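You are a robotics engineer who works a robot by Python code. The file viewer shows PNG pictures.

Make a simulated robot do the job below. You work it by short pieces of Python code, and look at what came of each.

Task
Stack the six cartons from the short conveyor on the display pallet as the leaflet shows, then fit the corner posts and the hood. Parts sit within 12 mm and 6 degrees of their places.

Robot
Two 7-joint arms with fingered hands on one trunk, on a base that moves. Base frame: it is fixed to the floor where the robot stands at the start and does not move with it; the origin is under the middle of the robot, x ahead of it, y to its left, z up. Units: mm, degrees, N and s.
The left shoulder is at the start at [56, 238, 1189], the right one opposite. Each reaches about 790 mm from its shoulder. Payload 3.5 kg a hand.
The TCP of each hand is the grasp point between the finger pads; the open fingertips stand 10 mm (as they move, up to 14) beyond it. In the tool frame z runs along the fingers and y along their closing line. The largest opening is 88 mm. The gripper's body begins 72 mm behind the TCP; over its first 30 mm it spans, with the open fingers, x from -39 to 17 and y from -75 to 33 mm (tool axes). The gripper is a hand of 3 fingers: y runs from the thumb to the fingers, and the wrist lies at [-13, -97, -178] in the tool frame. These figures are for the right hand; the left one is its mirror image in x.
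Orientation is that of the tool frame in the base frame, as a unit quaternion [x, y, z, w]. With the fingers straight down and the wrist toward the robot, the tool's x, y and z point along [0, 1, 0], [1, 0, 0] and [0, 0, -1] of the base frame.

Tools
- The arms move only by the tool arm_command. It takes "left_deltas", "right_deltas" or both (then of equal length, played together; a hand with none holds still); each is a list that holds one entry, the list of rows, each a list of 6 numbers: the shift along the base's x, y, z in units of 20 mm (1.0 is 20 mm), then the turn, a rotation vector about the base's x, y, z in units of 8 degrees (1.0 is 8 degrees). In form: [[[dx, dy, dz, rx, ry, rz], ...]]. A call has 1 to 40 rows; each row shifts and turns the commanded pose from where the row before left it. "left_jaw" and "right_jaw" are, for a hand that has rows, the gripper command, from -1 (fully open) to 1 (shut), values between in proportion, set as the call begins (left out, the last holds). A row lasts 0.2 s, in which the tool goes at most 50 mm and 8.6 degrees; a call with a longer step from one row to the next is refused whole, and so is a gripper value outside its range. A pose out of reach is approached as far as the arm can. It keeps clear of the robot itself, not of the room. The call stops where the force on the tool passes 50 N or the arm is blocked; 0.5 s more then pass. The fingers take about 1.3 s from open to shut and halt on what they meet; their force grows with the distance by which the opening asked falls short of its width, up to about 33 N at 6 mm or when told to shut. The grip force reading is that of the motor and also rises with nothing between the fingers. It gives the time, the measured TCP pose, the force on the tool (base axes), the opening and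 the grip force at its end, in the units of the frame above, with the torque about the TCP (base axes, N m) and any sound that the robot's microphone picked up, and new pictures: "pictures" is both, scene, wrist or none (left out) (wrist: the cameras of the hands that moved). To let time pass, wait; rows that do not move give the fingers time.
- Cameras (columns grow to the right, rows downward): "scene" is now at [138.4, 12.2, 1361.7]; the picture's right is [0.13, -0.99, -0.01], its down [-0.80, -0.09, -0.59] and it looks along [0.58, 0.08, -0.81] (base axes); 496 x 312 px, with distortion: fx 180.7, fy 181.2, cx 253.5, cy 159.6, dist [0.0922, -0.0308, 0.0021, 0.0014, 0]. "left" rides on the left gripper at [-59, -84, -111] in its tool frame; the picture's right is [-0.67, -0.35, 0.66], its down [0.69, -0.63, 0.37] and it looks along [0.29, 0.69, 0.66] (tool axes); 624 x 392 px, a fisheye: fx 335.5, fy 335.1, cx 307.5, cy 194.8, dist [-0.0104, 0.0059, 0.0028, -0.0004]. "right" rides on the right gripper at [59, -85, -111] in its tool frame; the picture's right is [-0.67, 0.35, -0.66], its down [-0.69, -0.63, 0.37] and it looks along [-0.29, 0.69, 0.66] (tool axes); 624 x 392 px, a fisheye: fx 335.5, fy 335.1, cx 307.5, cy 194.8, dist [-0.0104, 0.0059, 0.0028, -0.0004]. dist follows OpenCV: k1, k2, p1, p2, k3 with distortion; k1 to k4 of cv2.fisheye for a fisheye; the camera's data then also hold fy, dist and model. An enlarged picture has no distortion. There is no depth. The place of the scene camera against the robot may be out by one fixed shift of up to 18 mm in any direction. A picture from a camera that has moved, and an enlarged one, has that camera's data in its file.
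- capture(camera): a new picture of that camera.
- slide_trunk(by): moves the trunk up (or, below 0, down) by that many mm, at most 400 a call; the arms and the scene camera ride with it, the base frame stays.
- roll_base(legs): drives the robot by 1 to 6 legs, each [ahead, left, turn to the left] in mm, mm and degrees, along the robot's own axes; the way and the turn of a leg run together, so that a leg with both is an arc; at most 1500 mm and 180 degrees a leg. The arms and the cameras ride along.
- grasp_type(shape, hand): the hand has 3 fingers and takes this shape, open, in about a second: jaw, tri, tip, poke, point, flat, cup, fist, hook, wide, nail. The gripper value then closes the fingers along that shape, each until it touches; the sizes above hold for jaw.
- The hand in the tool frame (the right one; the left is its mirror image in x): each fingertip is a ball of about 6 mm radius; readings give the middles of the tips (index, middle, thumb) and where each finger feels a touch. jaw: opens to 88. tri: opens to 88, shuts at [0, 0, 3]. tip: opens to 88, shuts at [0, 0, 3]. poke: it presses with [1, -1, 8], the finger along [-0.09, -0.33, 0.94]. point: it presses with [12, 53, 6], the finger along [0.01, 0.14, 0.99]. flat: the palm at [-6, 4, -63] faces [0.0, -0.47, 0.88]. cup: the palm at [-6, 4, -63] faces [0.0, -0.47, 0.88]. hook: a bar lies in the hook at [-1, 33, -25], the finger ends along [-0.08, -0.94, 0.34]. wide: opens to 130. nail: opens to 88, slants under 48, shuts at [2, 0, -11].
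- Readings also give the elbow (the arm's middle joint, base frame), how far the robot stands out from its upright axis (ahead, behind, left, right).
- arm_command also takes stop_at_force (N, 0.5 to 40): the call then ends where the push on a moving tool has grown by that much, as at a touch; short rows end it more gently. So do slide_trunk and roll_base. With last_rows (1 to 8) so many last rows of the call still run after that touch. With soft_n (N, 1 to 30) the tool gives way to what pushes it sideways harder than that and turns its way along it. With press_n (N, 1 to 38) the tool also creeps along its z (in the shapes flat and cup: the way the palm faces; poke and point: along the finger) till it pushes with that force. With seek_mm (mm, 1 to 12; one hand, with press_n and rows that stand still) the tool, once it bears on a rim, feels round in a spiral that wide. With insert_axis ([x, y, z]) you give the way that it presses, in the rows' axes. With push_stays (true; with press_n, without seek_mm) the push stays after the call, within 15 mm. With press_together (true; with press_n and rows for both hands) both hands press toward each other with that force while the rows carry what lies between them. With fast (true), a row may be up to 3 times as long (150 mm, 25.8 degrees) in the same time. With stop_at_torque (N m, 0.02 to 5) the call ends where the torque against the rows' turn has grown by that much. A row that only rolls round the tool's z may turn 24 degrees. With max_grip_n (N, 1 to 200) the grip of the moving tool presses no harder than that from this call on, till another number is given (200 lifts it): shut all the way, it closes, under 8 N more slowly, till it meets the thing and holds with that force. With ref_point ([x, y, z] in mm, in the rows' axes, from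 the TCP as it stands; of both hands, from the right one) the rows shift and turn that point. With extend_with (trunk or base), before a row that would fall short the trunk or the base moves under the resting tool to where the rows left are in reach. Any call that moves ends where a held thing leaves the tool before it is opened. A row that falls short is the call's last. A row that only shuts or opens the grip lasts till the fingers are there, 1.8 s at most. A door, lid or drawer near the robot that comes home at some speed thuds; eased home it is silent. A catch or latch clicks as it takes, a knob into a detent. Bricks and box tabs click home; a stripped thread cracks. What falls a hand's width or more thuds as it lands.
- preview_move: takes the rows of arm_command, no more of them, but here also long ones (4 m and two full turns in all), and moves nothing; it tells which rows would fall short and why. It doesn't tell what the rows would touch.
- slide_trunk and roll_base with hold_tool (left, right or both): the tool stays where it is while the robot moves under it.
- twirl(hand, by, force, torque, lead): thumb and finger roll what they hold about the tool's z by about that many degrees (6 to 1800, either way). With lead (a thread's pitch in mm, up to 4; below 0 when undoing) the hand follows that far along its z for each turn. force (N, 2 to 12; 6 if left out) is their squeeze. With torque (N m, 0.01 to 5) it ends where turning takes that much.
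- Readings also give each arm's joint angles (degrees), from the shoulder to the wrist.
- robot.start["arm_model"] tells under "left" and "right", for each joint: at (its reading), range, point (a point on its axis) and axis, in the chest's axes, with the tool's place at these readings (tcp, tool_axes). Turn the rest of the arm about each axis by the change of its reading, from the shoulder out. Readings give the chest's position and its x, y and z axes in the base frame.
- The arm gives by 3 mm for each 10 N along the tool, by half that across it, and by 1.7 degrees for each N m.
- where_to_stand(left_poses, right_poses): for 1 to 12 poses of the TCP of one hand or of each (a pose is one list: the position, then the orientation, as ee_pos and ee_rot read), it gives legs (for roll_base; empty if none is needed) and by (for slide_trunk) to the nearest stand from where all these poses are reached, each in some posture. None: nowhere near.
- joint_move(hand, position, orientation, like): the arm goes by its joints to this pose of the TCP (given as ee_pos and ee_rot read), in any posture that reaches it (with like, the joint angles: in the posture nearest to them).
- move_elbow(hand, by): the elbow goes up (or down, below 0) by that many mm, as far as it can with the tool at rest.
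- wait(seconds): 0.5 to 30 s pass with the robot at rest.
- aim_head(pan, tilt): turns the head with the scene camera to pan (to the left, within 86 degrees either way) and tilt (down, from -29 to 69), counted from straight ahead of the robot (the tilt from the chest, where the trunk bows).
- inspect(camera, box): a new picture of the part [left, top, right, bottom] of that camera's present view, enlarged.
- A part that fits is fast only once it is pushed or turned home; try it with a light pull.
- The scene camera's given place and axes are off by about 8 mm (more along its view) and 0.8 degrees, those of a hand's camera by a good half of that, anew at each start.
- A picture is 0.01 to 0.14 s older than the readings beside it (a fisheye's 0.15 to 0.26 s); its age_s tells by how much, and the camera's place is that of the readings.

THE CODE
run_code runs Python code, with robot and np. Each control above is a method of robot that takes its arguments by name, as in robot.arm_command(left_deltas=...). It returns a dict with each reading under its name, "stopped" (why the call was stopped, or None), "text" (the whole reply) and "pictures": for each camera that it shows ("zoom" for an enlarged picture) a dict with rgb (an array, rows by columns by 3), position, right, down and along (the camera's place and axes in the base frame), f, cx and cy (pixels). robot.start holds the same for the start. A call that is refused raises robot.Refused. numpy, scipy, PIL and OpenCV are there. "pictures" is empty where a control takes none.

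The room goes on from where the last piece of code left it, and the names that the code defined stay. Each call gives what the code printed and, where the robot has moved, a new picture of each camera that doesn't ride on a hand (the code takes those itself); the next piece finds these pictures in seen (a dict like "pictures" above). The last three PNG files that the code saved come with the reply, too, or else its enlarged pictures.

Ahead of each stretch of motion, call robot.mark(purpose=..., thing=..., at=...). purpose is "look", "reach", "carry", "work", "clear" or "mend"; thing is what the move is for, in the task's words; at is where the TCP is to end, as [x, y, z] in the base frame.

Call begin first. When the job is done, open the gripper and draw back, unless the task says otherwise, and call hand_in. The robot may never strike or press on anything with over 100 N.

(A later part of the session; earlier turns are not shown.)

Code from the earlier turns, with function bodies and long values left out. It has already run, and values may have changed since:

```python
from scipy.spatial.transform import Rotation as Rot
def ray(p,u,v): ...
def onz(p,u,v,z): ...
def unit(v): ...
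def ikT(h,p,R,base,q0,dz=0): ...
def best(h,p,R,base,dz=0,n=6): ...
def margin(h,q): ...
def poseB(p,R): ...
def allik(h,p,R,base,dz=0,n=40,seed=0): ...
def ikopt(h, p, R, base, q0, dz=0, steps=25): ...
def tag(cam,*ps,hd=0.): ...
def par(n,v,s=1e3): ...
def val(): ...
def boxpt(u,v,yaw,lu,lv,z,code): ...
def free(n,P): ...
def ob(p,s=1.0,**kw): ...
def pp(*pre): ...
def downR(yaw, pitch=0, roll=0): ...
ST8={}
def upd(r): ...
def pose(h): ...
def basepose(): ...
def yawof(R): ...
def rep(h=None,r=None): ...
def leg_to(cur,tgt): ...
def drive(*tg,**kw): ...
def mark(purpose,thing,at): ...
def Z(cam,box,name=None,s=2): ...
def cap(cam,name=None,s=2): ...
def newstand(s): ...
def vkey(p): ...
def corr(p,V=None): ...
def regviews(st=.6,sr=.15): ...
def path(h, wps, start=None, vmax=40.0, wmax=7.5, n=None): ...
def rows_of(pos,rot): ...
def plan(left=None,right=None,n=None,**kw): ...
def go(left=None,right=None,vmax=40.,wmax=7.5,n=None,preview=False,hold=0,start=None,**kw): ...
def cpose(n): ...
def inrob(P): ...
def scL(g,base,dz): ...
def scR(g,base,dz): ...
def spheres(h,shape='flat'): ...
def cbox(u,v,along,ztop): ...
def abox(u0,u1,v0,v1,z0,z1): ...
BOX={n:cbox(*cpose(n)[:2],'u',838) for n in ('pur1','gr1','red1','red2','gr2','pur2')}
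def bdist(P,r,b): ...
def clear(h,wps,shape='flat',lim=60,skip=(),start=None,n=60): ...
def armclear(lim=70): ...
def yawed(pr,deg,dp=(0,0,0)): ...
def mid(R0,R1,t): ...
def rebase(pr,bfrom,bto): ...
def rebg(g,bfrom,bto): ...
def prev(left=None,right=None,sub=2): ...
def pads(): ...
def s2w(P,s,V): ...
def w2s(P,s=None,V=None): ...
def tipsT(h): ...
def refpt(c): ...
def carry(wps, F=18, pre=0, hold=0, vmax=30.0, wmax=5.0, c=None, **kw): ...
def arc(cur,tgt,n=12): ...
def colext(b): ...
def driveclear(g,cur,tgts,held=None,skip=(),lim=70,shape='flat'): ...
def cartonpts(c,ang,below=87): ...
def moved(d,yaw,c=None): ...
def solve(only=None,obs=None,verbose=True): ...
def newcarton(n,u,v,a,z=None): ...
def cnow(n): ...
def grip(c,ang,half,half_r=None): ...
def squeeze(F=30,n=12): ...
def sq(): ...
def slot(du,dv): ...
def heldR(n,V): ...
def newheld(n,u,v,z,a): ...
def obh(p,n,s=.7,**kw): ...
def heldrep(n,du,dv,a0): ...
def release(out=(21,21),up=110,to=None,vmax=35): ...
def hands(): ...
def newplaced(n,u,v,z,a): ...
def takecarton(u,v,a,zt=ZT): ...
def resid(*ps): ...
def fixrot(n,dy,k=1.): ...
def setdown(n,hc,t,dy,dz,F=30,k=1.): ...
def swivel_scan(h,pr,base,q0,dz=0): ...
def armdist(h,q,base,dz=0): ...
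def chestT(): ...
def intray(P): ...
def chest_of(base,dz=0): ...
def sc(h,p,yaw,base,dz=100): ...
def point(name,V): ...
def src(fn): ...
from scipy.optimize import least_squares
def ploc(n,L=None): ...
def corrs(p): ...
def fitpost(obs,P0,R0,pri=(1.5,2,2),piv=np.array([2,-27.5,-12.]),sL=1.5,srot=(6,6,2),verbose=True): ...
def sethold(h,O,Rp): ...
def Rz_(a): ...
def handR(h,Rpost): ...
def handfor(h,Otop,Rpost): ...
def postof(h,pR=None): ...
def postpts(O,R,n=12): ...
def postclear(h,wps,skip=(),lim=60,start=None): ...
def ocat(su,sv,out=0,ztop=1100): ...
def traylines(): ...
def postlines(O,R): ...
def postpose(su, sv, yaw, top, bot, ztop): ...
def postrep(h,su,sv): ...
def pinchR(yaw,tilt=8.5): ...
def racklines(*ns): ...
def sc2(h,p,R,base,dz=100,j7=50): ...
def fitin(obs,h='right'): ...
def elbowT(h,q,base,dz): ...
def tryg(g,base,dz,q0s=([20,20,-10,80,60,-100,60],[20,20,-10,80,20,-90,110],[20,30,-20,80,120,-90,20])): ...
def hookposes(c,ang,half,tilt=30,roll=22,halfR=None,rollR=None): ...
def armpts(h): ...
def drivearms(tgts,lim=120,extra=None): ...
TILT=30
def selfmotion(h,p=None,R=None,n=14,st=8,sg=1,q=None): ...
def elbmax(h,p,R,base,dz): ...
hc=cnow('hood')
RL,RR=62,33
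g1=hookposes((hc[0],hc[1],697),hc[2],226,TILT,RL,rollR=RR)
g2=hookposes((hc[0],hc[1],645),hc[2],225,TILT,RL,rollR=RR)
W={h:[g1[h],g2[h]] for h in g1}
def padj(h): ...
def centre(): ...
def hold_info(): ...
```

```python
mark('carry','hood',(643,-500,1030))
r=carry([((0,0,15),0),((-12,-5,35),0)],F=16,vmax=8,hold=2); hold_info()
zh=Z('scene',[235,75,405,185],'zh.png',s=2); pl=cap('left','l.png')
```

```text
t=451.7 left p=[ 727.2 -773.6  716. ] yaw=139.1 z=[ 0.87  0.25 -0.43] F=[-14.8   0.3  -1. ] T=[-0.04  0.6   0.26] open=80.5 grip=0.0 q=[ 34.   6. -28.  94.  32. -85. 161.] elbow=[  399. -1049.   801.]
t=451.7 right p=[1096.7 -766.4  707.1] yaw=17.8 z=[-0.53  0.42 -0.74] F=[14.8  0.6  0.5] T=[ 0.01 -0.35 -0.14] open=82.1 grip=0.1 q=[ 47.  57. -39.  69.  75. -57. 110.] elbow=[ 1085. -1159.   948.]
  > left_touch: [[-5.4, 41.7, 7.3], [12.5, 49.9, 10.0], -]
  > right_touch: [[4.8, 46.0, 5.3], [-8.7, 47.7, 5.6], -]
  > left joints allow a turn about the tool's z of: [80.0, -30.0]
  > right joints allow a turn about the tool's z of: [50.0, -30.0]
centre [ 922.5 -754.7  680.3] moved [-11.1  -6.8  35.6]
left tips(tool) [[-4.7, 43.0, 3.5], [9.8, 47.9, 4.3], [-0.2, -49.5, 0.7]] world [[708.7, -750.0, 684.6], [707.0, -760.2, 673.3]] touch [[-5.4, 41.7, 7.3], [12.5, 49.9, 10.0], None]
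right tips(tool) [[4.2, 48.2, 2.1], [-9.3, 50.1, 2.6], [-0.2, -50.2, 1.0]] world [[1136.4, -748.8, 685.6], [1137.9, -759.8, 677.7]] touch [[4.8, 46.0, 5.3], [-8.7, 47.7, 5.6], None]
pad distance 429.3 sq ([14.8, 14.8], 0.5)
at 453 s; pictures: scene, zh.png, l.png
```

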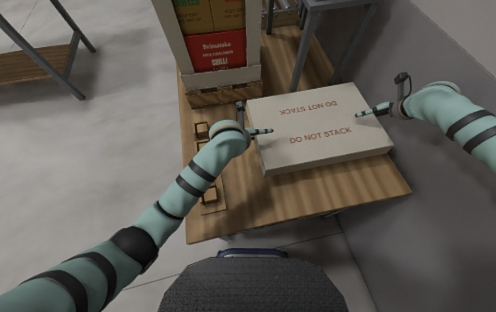

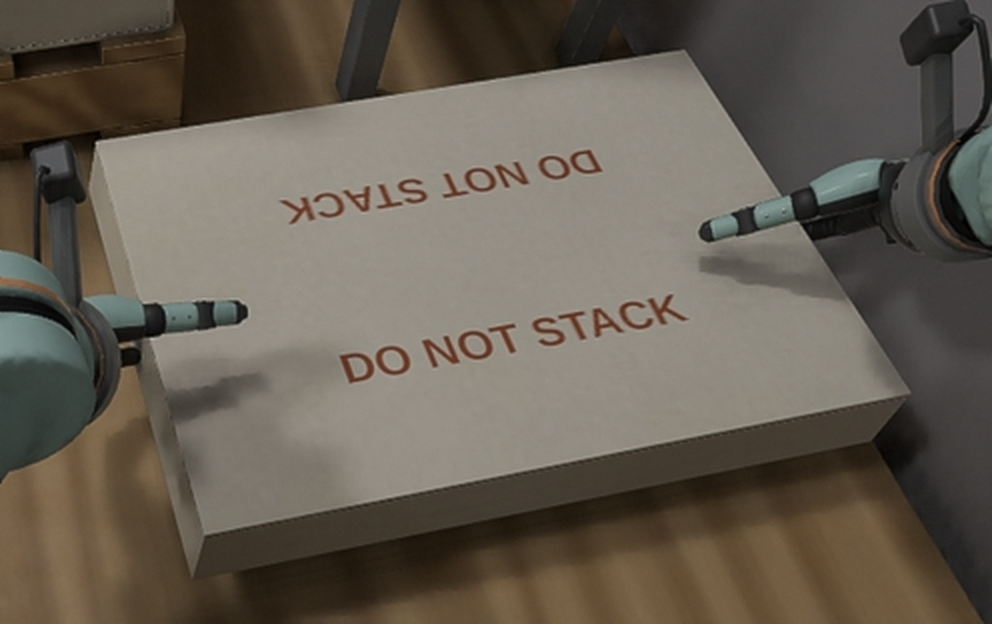

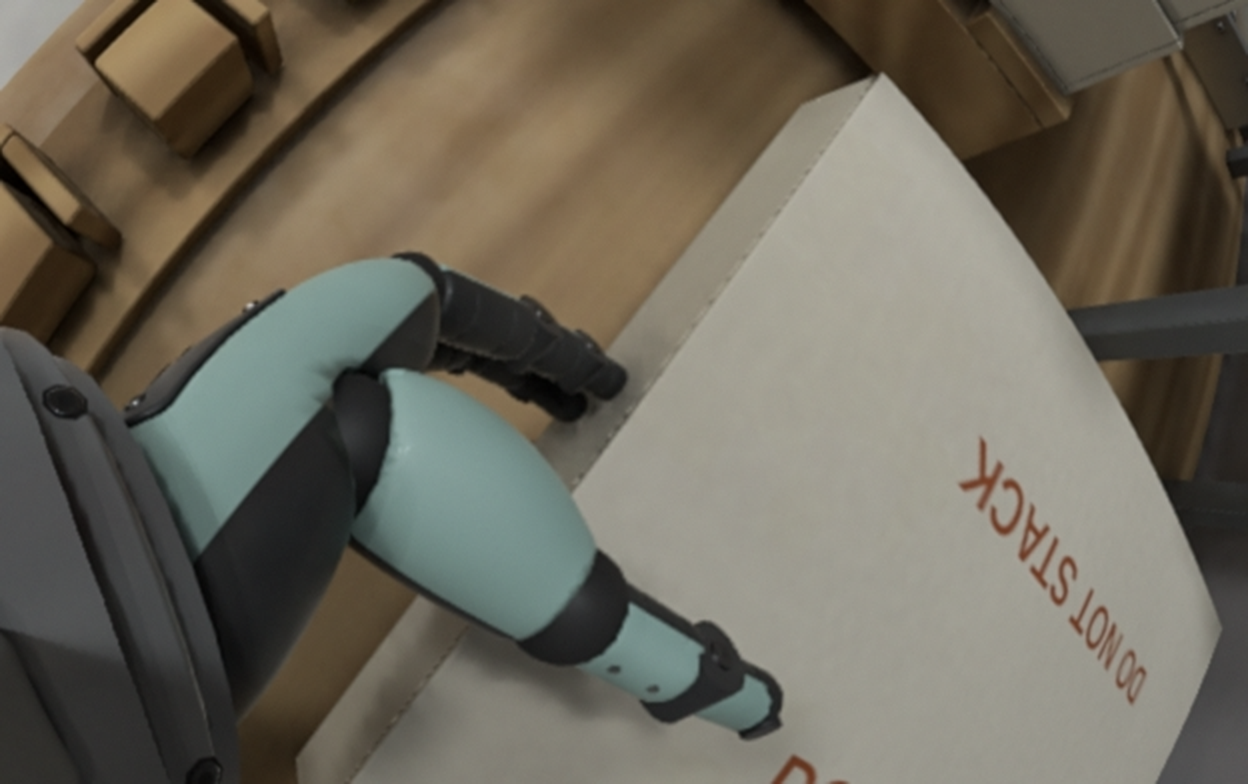

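```python
HL,HW,HH,FLR=416.8,286.1,47.8,4.7
def hloc(n):
    k=n[:2]; b=n.endswith('_b'); sx=1 if k[0]=='B' else -1; sy=1 if k[1]=='L' else -1
    return np.array([sx*(HL/2+FLR*b),sy*(HW/2+FLR*b),-HH*b])
def fithood(obs,C0,R0,pri=(10,10,10),verbose=True):
    # hood's own axes as it lay on the table; origin = middle of its top
    C=[(ray(corrs(p),u,v),n,s) for p,n,u,v,s in obs]
    def res(x):
        R=Rot.from_rotvec(np.radians(x[3:])).as_matrix()@R0; out=[]
        for (c,d),n,s in C:
            if '-' in n:
                a,b=[C0+x[:3]+R@hloc(k) for k in n.split('-')]; out.append((a-c)@unit(np.cross(d,b-a))/s)
            else:
                e=C0+x[:3]+R@hloc(n)-c; e1=unit(np.cross(d,[0.3,1,.01])); e2=np.cross(d,e1); out+=[e@e1/s,e@e2/s]
        return np.r_[out,x[:3]/np.array(pri),x[3:]/8]
    f=least_squares(res,np.zeros(6),loss='soft_l1'); R=Rot.from_rotvec(np.radians(f.x[3:])).as_matrix()@R0; Cc=C0+f.x[:3]
    if verbose:
        print('x',f.x.round(2),'sd',np.sqrt(np.diag(np.linalg.inv(f.jac.T@f.jac))).round(2)); print('res',res(f.x)[:-6].round(1))
        print('top middle',Cc.round(1),'yaw',np.degrees(np.arctan2(R[1,0],R[0,0])).round(2),'up',R[:,2].round(3))
        for h in ('left','right'): print(h,'tips in hood',((tipsT(h)[:2]-Cc)@R).round(1).tolist())
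    return Cc,R
obs=[(zh,'FL',97,141,.8),(zh,'BL',684,50,.8),(zh,'BR',911,394,.8),(zh,'FR',204,536,.8),(zh,'FR_b',193,579,.8),(zh,'BR_b',872,442,.8),(pl,'FL',880,73,.7),(pl,'FL_b',801,104,.7),(pl,'BL',1222,628,1.2),(pl,'FR_b',297,757,1)]
HC,HR=fithood(obs,centre()+[0,0,24],np.eye(3))
r=upd(robot.wait(seconds=1.5)); rep(); hold_info()
```

```text
x [-0.1  -0.71  1.32 -0.31  0.07  0.18] sd [0.53 0.53 0.77 0.21 0.17 0.11]
res [-1.1  1.   1.  -0.5 -0.3 -0.2 -0.3 -0.  -0.8  0.1 -1.6 -1.9  1.1 -0.7  2.   0.4 -0.4  1.1  0.8  0.7]
top middle [ 922.4 -755.4  705.6] yaw 0.18 up [0.   0.01 1.  ]
left tips in hood [[-213.7, 6.2, -21.2], [-215.4, -3.9, -32.6]]
right tips in hood [[214.1, 6.0, -19.7], [215.5, -4.9, -27.7]]
t=456.9 left p=[ 726.6 -774.5  717.9] yaw=138.9 z=[ 0.87  0.25 -0.43] F=[-12.7  -0.2  -1.3] T=[0.01 0.51 0.31] open=80.4 grip=0.2 q=[ 34.   6. -28.  94.  32. -85. 161.] elbow=[  400. -1050.   798.]
t=456.9 right p=[1095.3 -766.5  705.5] yaw=18.0 z=[-0.54  0.42 -0.73] F=[13.2  0.2 -0.7] T=[ 0.   -0.37 -0.15] open=82.1 grip=0.0 q=[ 47.  57. -39.  69.  75. -57. 110.] elbow=[ 1084. -1160.   948.]
left tips(tool) [[-4.9, 44.5, 3.3], [8.5, 51.0, 4.1], [-0.2, -49.5, 0.7]] world [[707.3, -750.1, 685.6], [704.7, -758.7, 673.6]] touch [[-4.0, 44.4, 6.0], [12.3, 52.1, 9.1], None]
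right tips(tool) [[4.2, 48.2, 2.1], [-9.7, 49.3, 4.0], [-0.2, -50.2, 1.0]] world [[1134.8, -748.8, 683.8], [1134.8, -759.8, 675.0]] touch [[4.8, 45.0, 4.7], [-9.1, 45.9, 6.3], None]
pad distance 428.8 sq ([12.7, 13.2], 2.0)
at 457 s; pictures: scene
```

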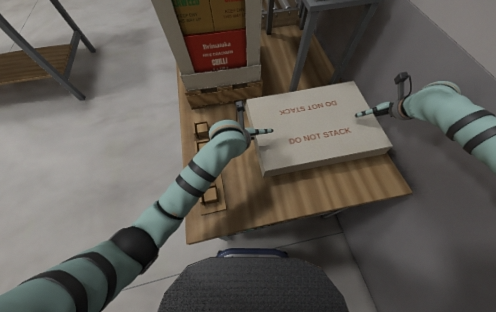

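```python
def prevcarry(wps,sub=3):
    c=centre(); W={h:[] for h in ('left','right')}
    for w in wps:
        Rr=Rz_(w[1])@(Rot.from_rotvec(np.radians(w[2])).as_matrix() if len(w)>2 else np.eye(3))
        for h in W: p,R=pose(h); W[h].append((c+np.array(w[0],float)+Rr@(p-c),Rr@R))
    prev(left=W['left'],right=W['right'],sub=sub); return W
wps=[((-70,-18,40),-5),((-136,-35,135),-13)]
Wp=prevcarry(wps); print([elbmax('right',*w,basepose(),-100) for w in Wp['right']])
r=carry(wps,F=18,vmax=20,wmax=2.5,hold=2); hold_info(); armclear(100)
```

```text
every row is in reach
[(1103, 460), (1112, 365)]
t=462.9 left p=[ 591.3 -768.   852.6] yaw=124.9 z=[ 0.91  0.04 -0.42] F=[-7.8 -0.  -0.5] T=[0.06 0.22 0.15] open=80.5 grip=0.1 q=[  35.   27.   -9.  118.   78. -112.  158.] elbow=[  295. -1007.   832.]
t=462.9 right p=[ 952.3 -839.8  840.4] yaw=5.3 z=[-0.44  0.53 -0.73] F=[ 7.5 -1.9 -0.5] T=[-0.05 -0.19 -0.06] open=83.2 grip=0.0 q=[  41.   61.  -26.  120.   77. -107.  174.] elbow=[ 1100. -1192.   950.]
  > left_touch: [[-4.4, 43.1, 7.1], [10.0, 48.0, 8.4], -]
  > right_touch: [[4.9, 48.0, 4.3], [-8.9, 49.6, 5.4], -]
  > left joints allow a turn about the tool's z of: [90.0, -10.0]
  > right joints allow a turn about the tool's z of: [0.0, -360.0]
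centre [ 786.1 -790.7  813.5] moved [-134.3  -36.4  134. ]
left tips(tool) [[-3.3, 43.8, 4.2], [10.0, 49.7, 3.0], [-0.2, -49.5, 0.7]] world [[579.4, -741.6, 819.2], [573.6, -749.8, 808.6]] touch [[-4.4, 43.1, 7.1], [10.0, 48.0, 8.4], None]
right tips(tool) [[4.7, 50.6, 2.7], [-8.7, 52.1, 3.1], [-0.2, -50.2, 1.0]] world [[996.4, -830.3, 817.0], [995.0, -841.3, 809.3]] touch [[4.9, 48.0, 4.3], [-8.9, 49.6, 5.4], None]
pad distance 428.8 sq ([7.8, 7.7], 1.0)
left arm {}
right arm {'wall': 50}
at 463 s; pictures: scene
```

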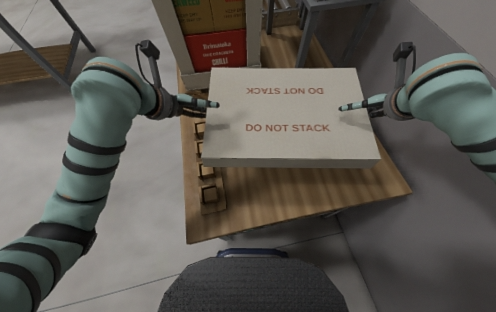

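```python
r=squeeze(18,8)
```

```text
t=467.5 left p=[ 593.7 -766.6  852. ] yaw=126.4 z=[ 0.9   0.05 -0.43] F=[-17.3   3.5  -1.2] T=[0.18 0.69 0.34] open=80.9 grip=0.2 q=[  35.   27.  -10.  118.   77. -112.  159.] elbow=[  294. -1004.   834.]
t=467.5 right p=[ 950.3 -839.1  841.9] yaw=4.8 z=[-0.42  0.53 -0.73] F=[17.8 -3.4 -0.8] T=[-0.11 -0.49 -0.2 ] open=80.5 grip=0.2 q=[  39.   55.  -22.  120.   77. -114.  174.] elbow=[ 1083. -1186.   927.]
  > left_touch: [[-4.5, 47.5, 4.4], [12.3, 54.8, 7.1], -]
  > right_touch: [[5.5, 47.6, 4.8], [-9.4, 49.5, 4.6], -]
  > left joints allow a turn about the tool's z of: [90.0, -10.0]
  > right joints allow a turn about the tool's z of: [0.0, -360.0]
left tips(tool) [[-5.1, 47.8, 2.4], [9.3, 53.0, 3.2], [-0.4, -50.6, 1.4]] world [[578.2, -736.8, 817.5], [574.2, -746.2, 806.1]] touch [[-4.5, 47.5, 4.4], [12.3, 54.8, 7.1], None]
right tips(tool) [[5.4, 49.9, 1.2], [-8.7, 52.1, 3.1], [-0.2, -50.2, 1.0]] world [[995.0, -830.2, 820.8], [993.5, -841.0, 811.4]] touch [[5.5, 47.6, 4.8], [-9.4, 49.5, 4.6], None]
pad distance 428.6 sq ([17.7, 18.1], 2.0)
at 468 s; pictures: scene
```

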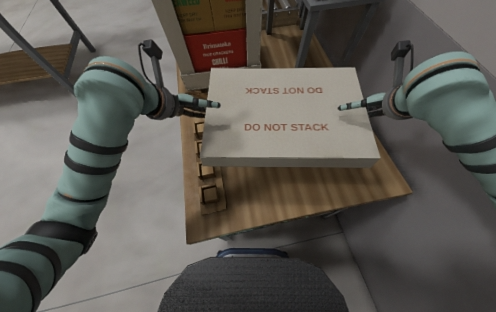

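```python
zh=Z('scene',[190,55,395,180],'zh.png',s=2); pl=cap('left','l.png'); pr=cap('right','r.png')
```

```text
at 471 s; pictures: zh.png, l.png, r.png
```

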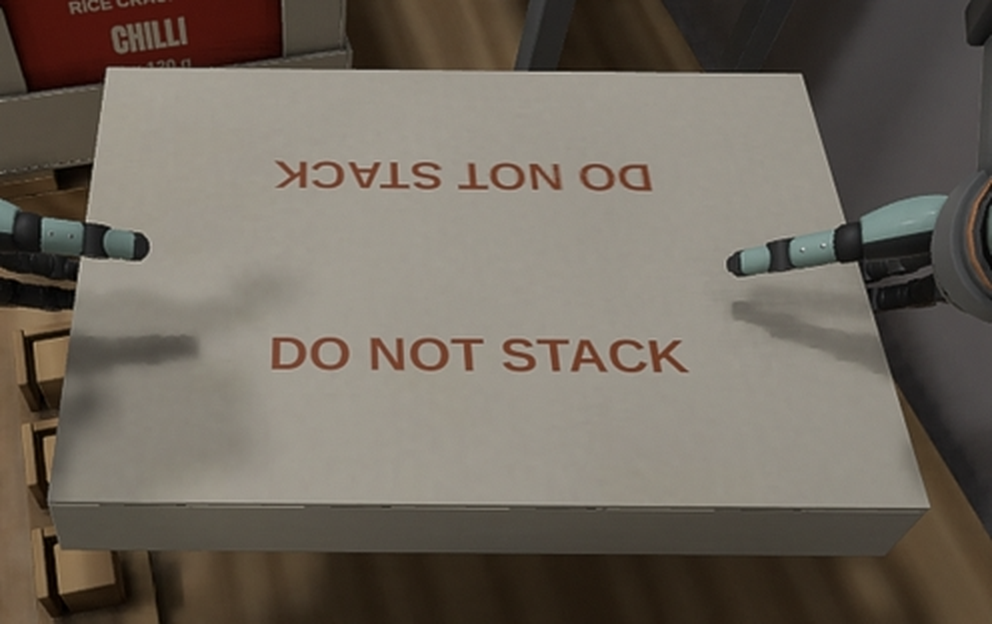

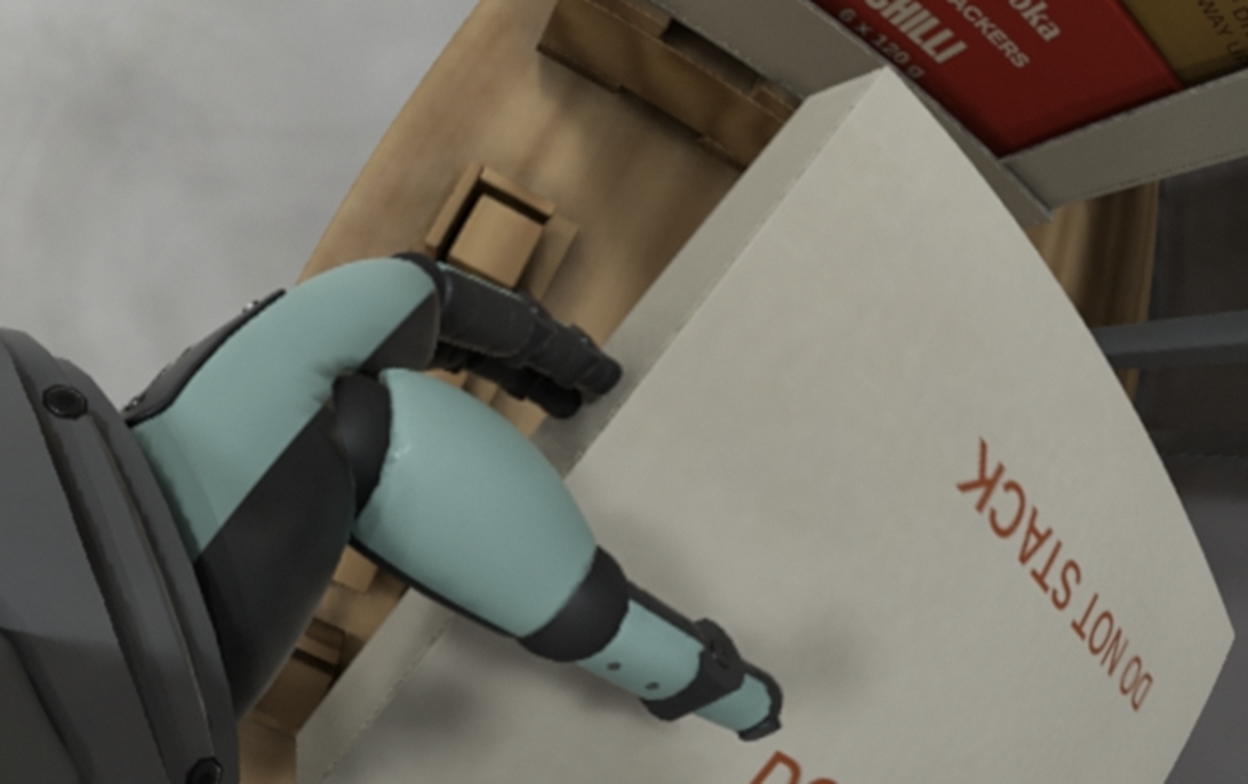

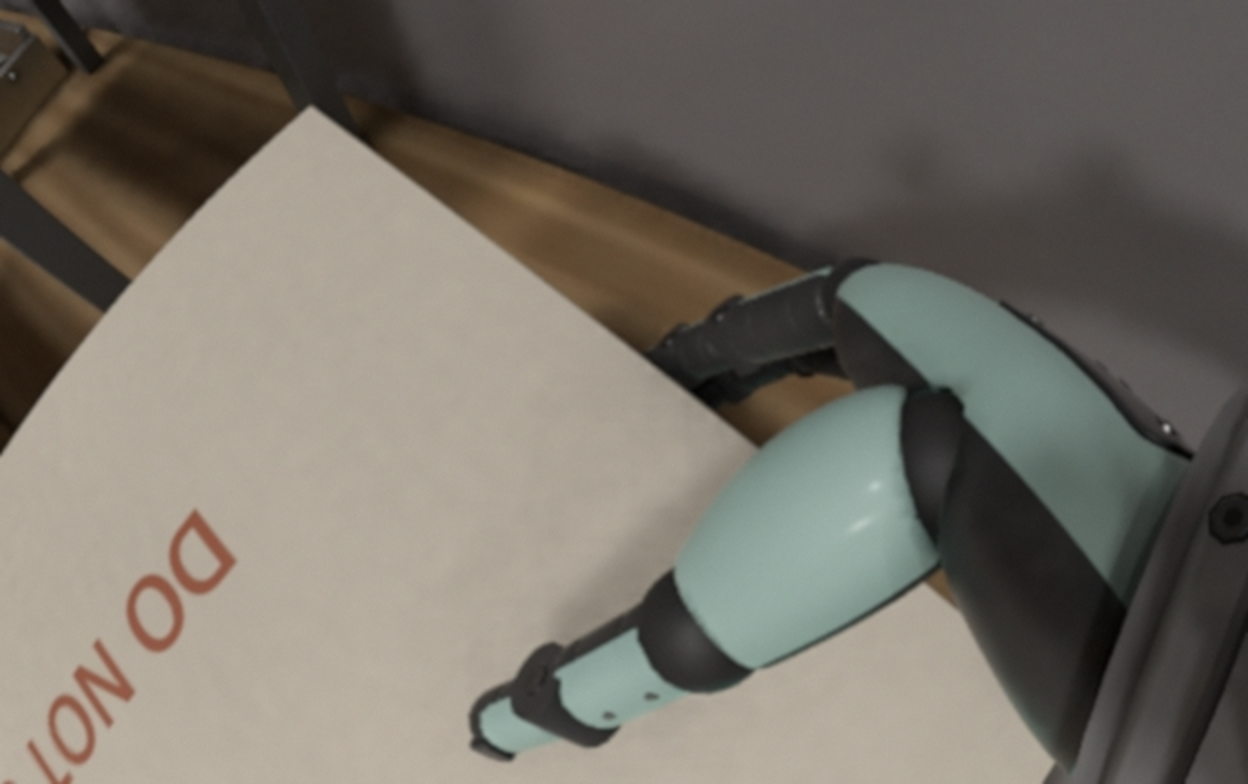

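```python
r=squeeze(24,7)
if min(sq()[0])>19:
    r=upd(robot.slide_trunk(by=130)); rep(None,r); hold_info(); armclear(100)
```

```text
t=475.2 left p=[ 591.4 -766.5  852.8] yaw=127.0 z=[ 0.9   0.06 -0.44] F=[-24.5   5.2  -1.5] T=[0.23 0.97 0.43] open=85.3 grip=0.0 q=[  35.   27.  -10.  118.   77. -113.  160.] elbow=[  295. -1005.   835.]
t=475.2 right p=[ 951.  -838.6  841.8] yaw=4.6 z=[-0.42  0.53 -0.74] F=[23.1 -5.3 -0.8] T=[-0.1  -0.57 -0.29] open=80.5 grip=0.1 q=[  37.   51.  -18.  120.   76. -118.  173.] elbow=[ 1073. -1185.   910.]
  > left_touch: [[-4.7, 44.0, 5.7], [12.9, 51.1, 8.9], -]
  > right_touch: [[4.9, 46.7, 4.3], [-8.9, 47.9, 5.4], -]
  > left joints allow a turn about the tool's z of: [360.0, -10.0]
  > right joints allow a turn about the tool's z of: [0.0, -360.0]
left tips(tool) [[-5.0, 45.5, 3.7], [9.1, 50.3, 3.3], [-0.4, -50.6, 1.4]] world [[577.4, -737.9, 819.7], [572.5, -747.2, 809.3]] touch [[-4.7, 44.0, 5.7], [12.9, 51.1, 8.9], None]
right tips(tool) [[4.1, 49.3, 2.2], [-9.0, 49.7, 2.9], [-0.2, -50.2, 1.0]] world [[994.7, -830.5, 819.9], [992.3, -841.1, 812.6]] touch [[4.9, 46.7, 4.3], [-8.9, 47.9, 5.4], None]
pad distance 428.8 sq ([25.0, 23.7], 2.3)
t=477.7 left p=[ 591.6 -766.2  981.3] yaw=126.9 z=[ 0.9   0.06 -0.44] F=[-21.3   4.   -0.9] T=[0.19 0.96 0.43] open=85.2 grip=0.0 q=[ 39.  41. -30. 107.  76. -87. 157.] elbow=[ 241. -997. 1044.]
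t=477.7 right p=[ 951.7 -838.7  971.5] yaw=4.3 z=[-0.41  0.53 -0.74] F=[22.2 -4.5  0.6] T=[-0.13 -0.59 -0.23] open=80.4 grip=0.1 q=[  38.   52.  -30.  108.   72. -106.  168.] elbow=[ 1063. -1205.  1078.]
  > left_touch: [[-5.0, 43.8, 5.8], [11.8, 51.7, 8.8], -]
  > right_touch: [[5.7, 46.0, 4.6], [-9.2, 46.8, 4.8], -]
left tips(tool) [[-5.0, 45.5, 3.7], [9.1, 50.3, 3.3], [-0.4, -50.6, 1.4]] world [[577.6, -737.3, 948.5], [572.6, -746.6, 938.0]] touch [[-5.0, 43.8, 5.8], [11.8, 51.7, 8.8], None]
right tips(tool) [[4.7, 47.6, 1.3], [-9.0, 49.7, 2.9], [-0.2, -50.2, 1.0]] world [[994.5, -830.9, 951.4], [993.0, -841.4, 942.4]] touch [[5.7, 46.0, 4.6], [-9.2, 46.8, 4.8], None]
pad distance 429.2 sq ([21.7, 22.7], 0.3)
left arm {}
right arm {'wall': 82}
at 478 s; pictures: scene
```

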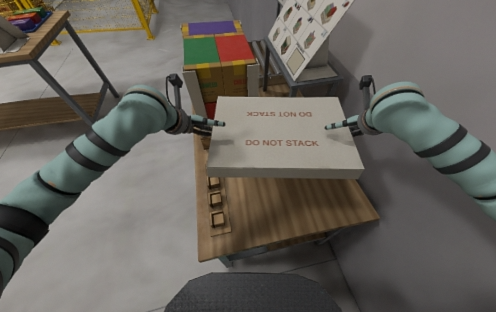

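```python
r=upd(robot.slide_trunk(by=140)); rep(None,r); hold_info()
def hoodpts(C,R): return np.array([C+R@np.array([a*(HL/2+FLR),b*(HW/2+FLR),z]) for a in np.linspace(-1,1,9) for b in np.linspace(-1,1,7) for z in (0,-HH)])
BOX.pop('hood',None)
b=basepose(); c=centre(); rel=Rz_(-b[2])@(c-[b[0],b[1],0]); print('rel',rel.round(1),'base',np.round(b,1))
fin=(642.7-rel[0],-321.3-rel[1],0.2); print(fin)
HPTS=hoodpts(c+[0,0,26],Rz_(b[2]-90))
for T2 in ([(170,-1270,77),(70,-800,25),fin],[(200,-1280,70),(90,-760,20),fin]):
    driveclear(hands(),b,T2,held=HPTS,shape='jaw',lim=110); drivearms(T2)
```

```text
t=482.3 left p=[ 590.2 -766.3 1122. ] yaw=126.8 z=[ 0.9   0.06 -0.44] F=[-20.8   5.   -1. ] T=[0.15 0.92 0.36] open=85.2 grip=0.1 q=[ 42.  46. -40. 101.  77. -76. 156.] elbow=[ 228. -998. 1224.]
t=482.3 right p=[ 951.1 -839.2 1112.4] yaw=4.5 z=[-0.41  0.54 -0.74] F=[20.6 -4.8  0.3] T=[-0.16 -0.56 -0.22] open=80.4 grip=0.0 q=[  38.   49.  -33.  103.   71. -103.  165.] elbow=[ 1054. -1210.  1226.]
  > left_touch: [[-4.9, 42.5, 5.8], [12.7, 51.7, 9.8], -]
  > right_touch: [[5.1, 46.2, 3.8], [-9.0, 48.2, 5.4], -]
left tips(tool) [[-5.0, 45.5, 3.7], [9.5, 50.2, 3.0], [-0.4, -50.6, 1.4]] world [[576.2, -737.4, 1089.2], [570.9, -747.1, 1078.7]] touch [[-4.9, 42.5, 5.8], [12.7, 51.7, 9.8], None]
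right tips(tool) [[4.5, 48.2, 1.7], [-9.0, 49.7, 2.9], [-0.2, -50.2, 1.0]] world [[994.2, -831.1, 1091.7], [992.5, -841.7, 1083.3]] touch [[5.1, 46.2, 3.8], [-9.0, 48.2, 5.4], None]
pad distance 430.2 sq ([21.4, 21.1], 0.7)
rel [ 552.9  -76.3 1085.7] base [  584.7 -1310.9    77. ]
(np.float64(89.76991919413479), np.float64(-244.98372961783923), 0.2)
left {'D': 48, 'E': 89, 'F': 45, 'pBL': 100, 'pFL': 60, 'pFR': 55}
right {'D': 55, 'E': 54, 'pBR': 98, 'pFR': 98}
held {'D': 40, 'E': 38, 'F': 37, 'pBL': 36, 'pBR': 36, 'pFL': 36, 'pFR': 36}
column reaches u 749
left arm {}
right arm {'wall': 89}
foot to bench 99 to table legs 46
axis to table 258
left {'D': 48, 'E': 73, 'F': 45, 'pBL': 100, 'pFL': 70, 'pFR': 47}
right {'D': 55, 'E': 54, 'pBR': 98, 'pFR': 98}
held {'D': 40, 'E': 38, 'F': 37, 'pBL': 36, 'pBR': 36, 'pFL': 36, 'pFR': 36}
column reaches u 749
left arm {}
right arm {'wall': 89}
foot to bench 73 to table legs 46
axis to table 267
at 483 s; pictures: scene
```

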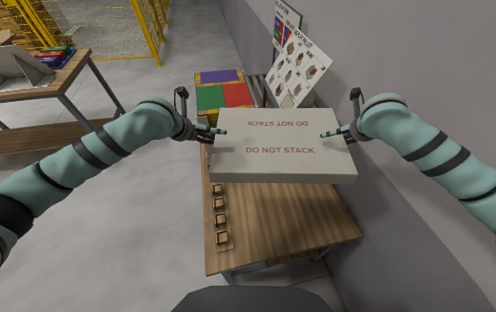

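```python
r=drive((170,-1275,77)); rep(); hold_info()
```

```text
base [  170.1 -1275.7    76.8] None
t=487.8 left p=[ 180.9 -730.4 1123.2] yaw=126.5 z=[ 0.9   0.06 -0.44] F=[-20.8   4.9  -0.8] T=[0.17 0.88 0.42] open=85.0 grip=0.1 q=[ 43.  46. -40. 101.  77. -76. 156.] elbow=[-182. -960. 1225.]
t=487.8 right p=[ 539.9 -804.4 1112.9] yaw=4.2 z=[-0.41  0.54 -0.74] F=[21.3 -5.  -0.1] T=[-0.13 -0.55 -0.25] open=80.4 grip=0.0 q=[  38.   49.  -33.  103.   71. -103.  165.] elbow=[  646. -1174.  1227.]
left tips(tool) [[-5.0, 45.5, 3.7], [8.9, 50.2, 2.8], [-0.4, -50.6, 1.4]] world [[167.0, -701.5, 1090.4], [161.7, -710.7, 1080.2]] touch [[-4.8, 43.8, 5.7], [12.8, 52.0, 9.1], None]
right tips(tool) [[4.5, 48.2, 1.7], [-9.0, 49.7, 2.9], [-0.2, -50.2, 1.0]] world [[583.1, -796.5, 1092.3], [581.3, -807.2, 1083.9]] touch [[4.6, 46.1, 4.3], [-8.8, 48.2, 5.1], None]
pad distance 428.7 sq ([21.3, 21.9], 0.9)
at 488 s; pictures: scene
```

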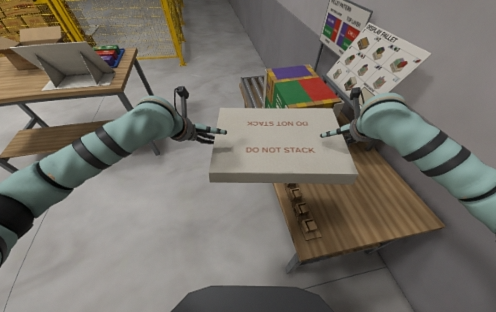

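```python
r=drive((70,-800,25),fin); STAND=23; newstand(STAND); rep(); hold_info()
ps=cap('scene','s.png'); pl=cap('left','l.png'); pr=cap('right','r.png')
```

```text
base [  88.8 -237.6    0.2] None
t=514.1 left p=[ 624.4 -118.8 1121.1] yaw=49.9 z=[ 0.26 -0.86 -0.44] F=[-0.7 22.7 -1. ] T=[0.87 0.05 0.37] open=85.3 grip=0.0 q=[ 43.  46. -40. 101.  77. -77. 156.] elbow=[ 318.  177. 1223.]
t=514.1 right p=[ 634.7 -486.3 1113.4] yaw=-72.5 z=[ 0.43  0.52 -0.74] F=[  0.9 -21.1   0.3] T=[-0.59  0.   -0.21] open=80.5 grip=0.0 q=[  38.   50.  -32.  103.   71. -103.  165.] elbow=[ 291. -677. 1225.]
left tips(tool) [[-5.0, 45.5, 3.7], [8.9, 50.2, 2.8], [-0.4, -50.6, 1.4]] world [[649.2, -98.9, 1088.0], [638.9, -95.8, 1077.9]] touch [[-5.5, 44.7, 6.3], [12.8, 52.5, 9.5], None]
right tips(tool) [[4.5, 48.2, 1.7], [-9.0, 49.7, 2.9], [-0.2, -50.2, 1.0]] world [[652.3, -526.5, 1092.8], [641.6, -527.2, 1084.4]] touch [[5.8, 46.3, 3.8], [-10.4, 48.3, 4.2], None]
pad distance 429.6 sq ([22.7, 21.1], 0.7)
at 517 s; pictures: scene, s.png, l.png, r.png
```

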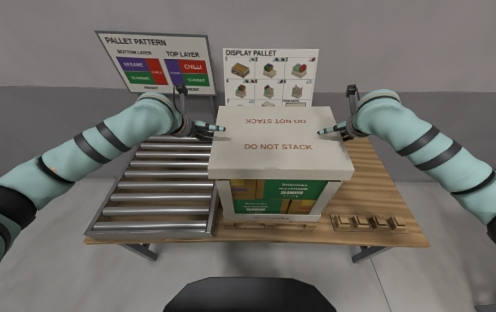

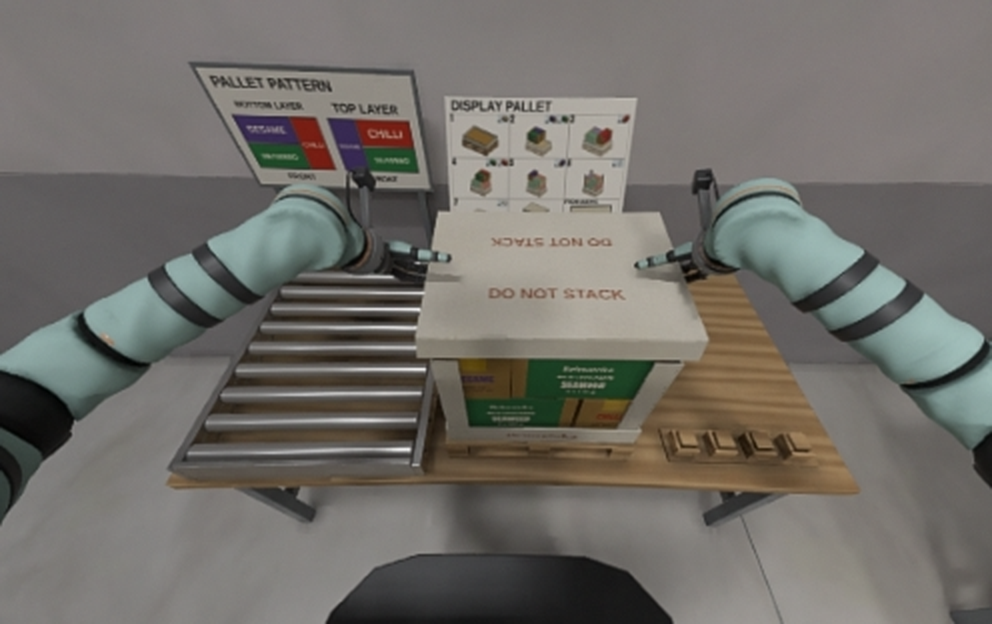

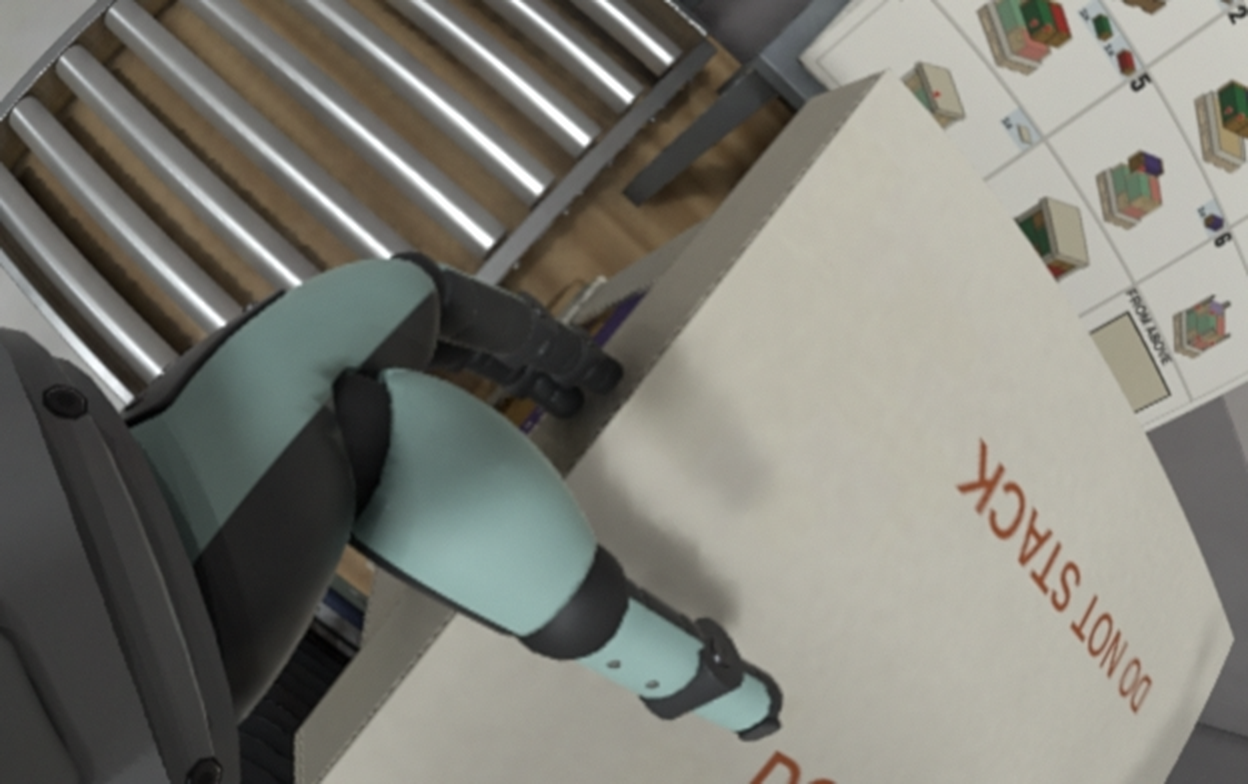

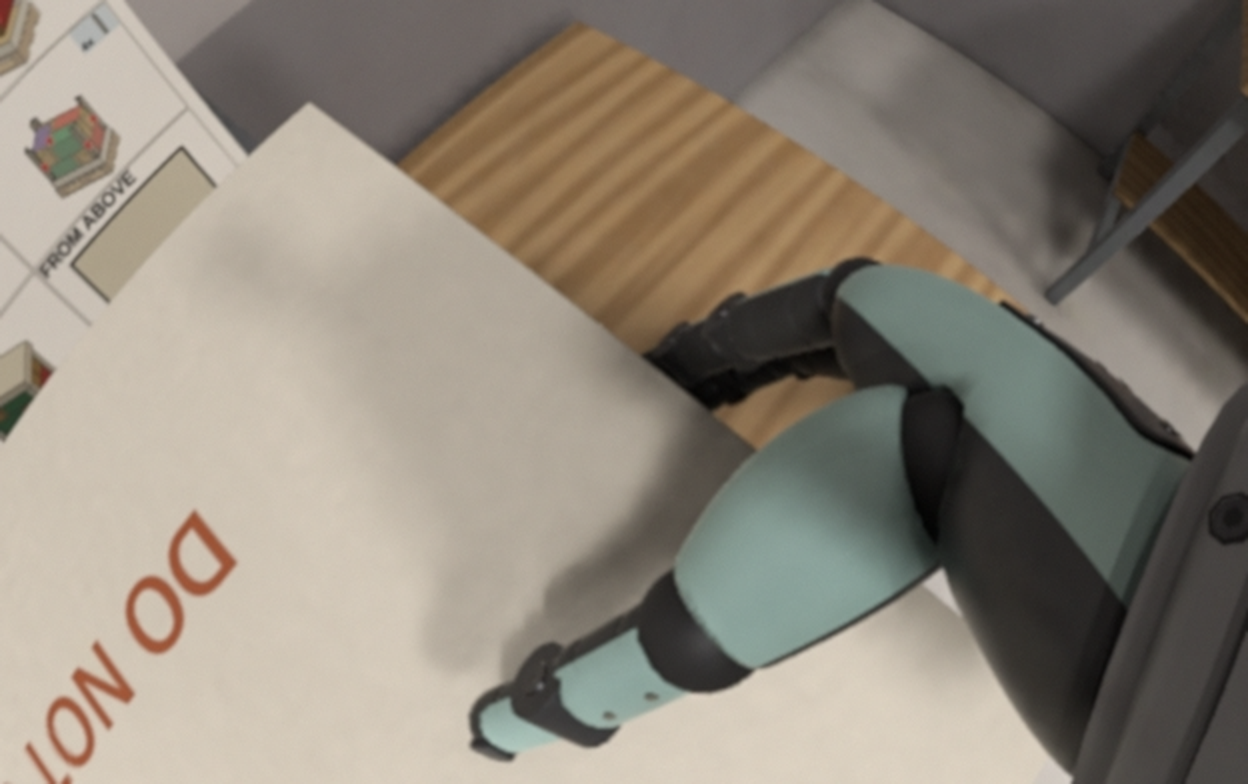

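```python
zh=Z('scene',[195,95,365,195],'zh.png',s=2); zt=Z('scene',[205,170,350,235],'zt.png',s=2); zl=Z('left',[270,110,350,180],'zl.png',s=1)
```

```text
at 521 s; pictures: zh.png, zt.png, zl.png
```

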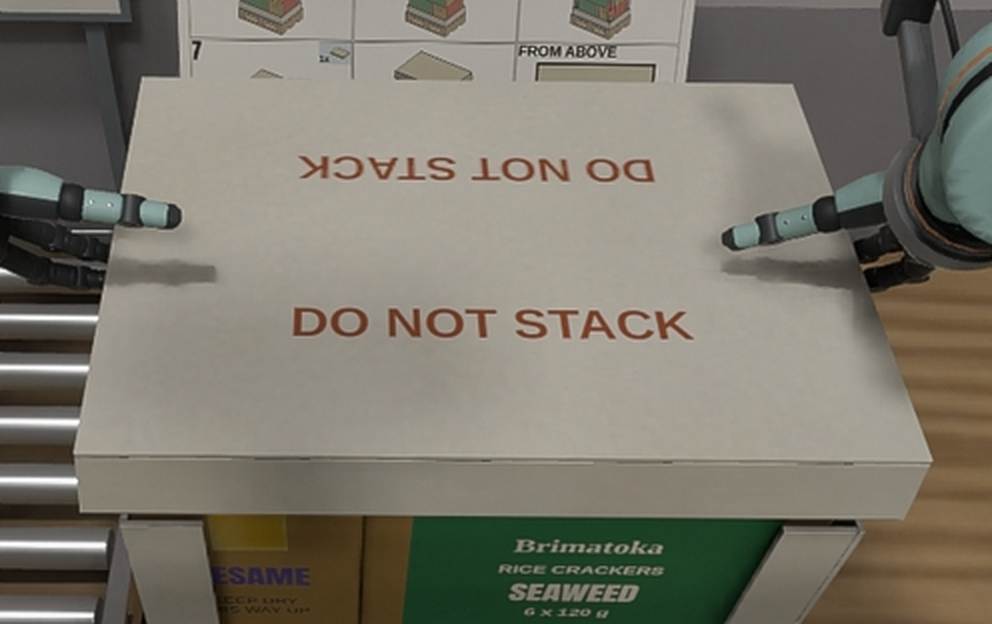

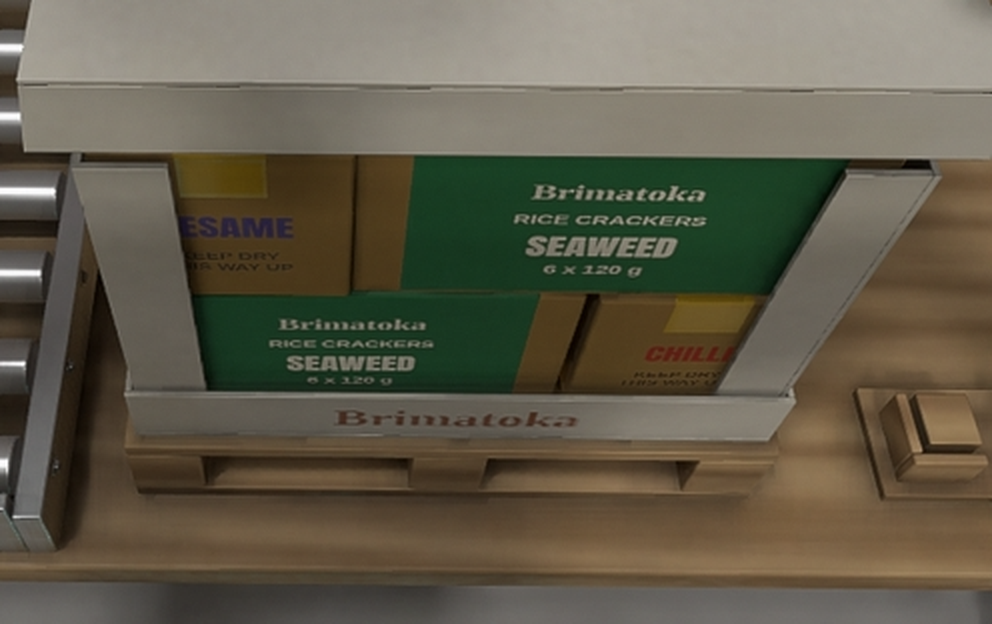

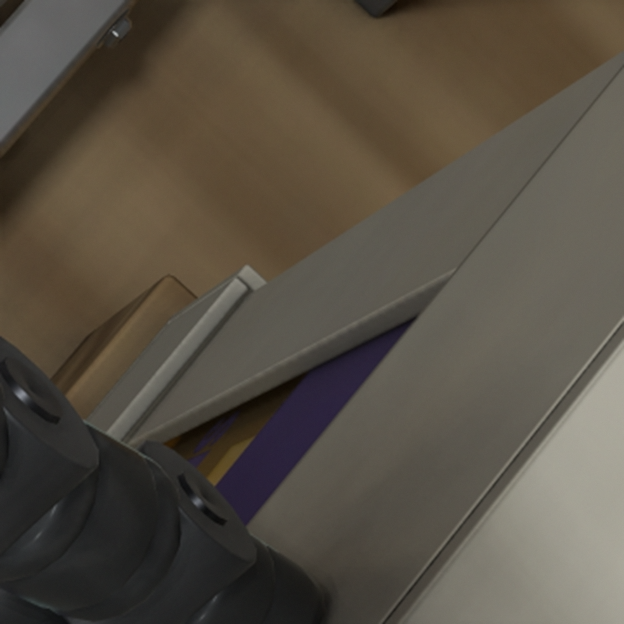

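```python
par('s23u',0,4); par('s23v',0,4); par('s23a',0,.4)
ob(zt,1.,tray_FL=(124,395),tray_FL_b=(139,437),tray_FR=(796,399),tray_FR_b=(769,442)); ob(zl,.7,tray_BL=(247,265))
regviews(); solve(verbose=False); pp('s23'); resid(zt,zl)
obs=[(zh,'FL',141,76,.7),(zh,'BL',793,85,.7),(zh,'BR',932,462,.7),(zh,'FR',74,455,.7),(zh,'FR_b',78,512,.7),(zh,'BR_b',904,520,.7),
     (pl,'FL',886,69,.8),(pl,'FL_b',808,98,.8),(pl,'BL',1235,638,1.5),(pl,'FR_b',296,733,1),(pr,'BL',309,101,.8)]
HC,HR=fithood(obs,centre()+[0,0,27],Rz_(-90),pri=(3,2,3))
print('tray centre',slot(0,0))
for n,a,b_ in (('FL',(119,521),(70,167)),('FR',(865,530),(940,175))): print(n,onz(corrs(zh),*a,1025).round(1),onz(corrs(zt),*b_,1025).round(1))
print('seats',ocat(-1,1).round(1),ocat(-1,-1).round(1))
print('hood rim corners',[(HC+HR@hloc(k+'_b')).round(1).tolist() for k in ('FR','BR','FL','BL')])
```

```text
s23u=1.1±1.4, s23v=1.4±2.1, s23a=-0.1±0.2

x [-5.21 -3.99 -3.81 -0.27 -3.38  0.21] sd [0.54 0.51 0.68 0.23 0.25 0.15]
res [-2.7  0.4  0.  -0.9  0.3  0.  -0.3 -1.8 -0.2  1.1  0.4 -0.8  3.   0.1  2.9  1.6  0.6  1.8 -0.3  0.  -2.6 -0.7]
top middle [ 640.3 -316.1 1109. ] yaw -89.8 up [-0.06  0.01  1.  ]
left tips in hood [[-217.3, 8.5, -20.5], [-220.4, -2.3, -29.9]]
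right tips in hood [[210.4, 10.2, -17.8], [211.0, -1.0, -25.5]]
tray centre (array([ 641.76, -321.98]), 0.2842456356215355)
FL [ 507.2 -118.5 1025. ] [ 505.3 -118.6 1025. ]
FR [ 507.9 -524.6 1025. ] [ 507.4 -524.  1025. ]
seats [ 505.  -121.4 1100. ] [ 507. -524. 1100.]
hood rim corners [[494.9, -103.8, 1051.5], [496.4, -530.0, 1053.6], [789.8, -102.6, 1068.9], [791.4, -528.8, 1071.0]]
at 521 s; pictures: none, as the robot has not moved
```

```python
print('scene'); a1=fithood(obs[:6],centre()+[0,0,27],Rz_(-90),pri=(6,3,4))
za=Z('left',[380,15,470,80],'za.png',s=1); zb=Z('left',[125,330,205,392],'zb.png',s=1); zr=Z('right',[115,20,195,90],'zr.png',s=1)
```

```text
scene
x [-5.75 -4.62 -2.81  0.1  -3.58  0.33] sd [0.71 0.63 0.8  0.25 0.22 0.19]
res [-0.3 -0.1  0.2 -0.3 -0.3  0.9  0.3 -1.4  0.3  1.1 -0.1 -0.4]
top middle [ 639.7 -316.7 1110. ] yaw -89.67 up [-0.06 -0.    1.  ]
left tips in hood [[-217.8, 9.3, -23.0], [-220.9, -1.6, -32.4]]
right tips in hood [[209.9, 10.3, -17.5], [210.6, -1.0, -25.2]]
at 524 s; pictures: za.png, zb.png, zr.png
```

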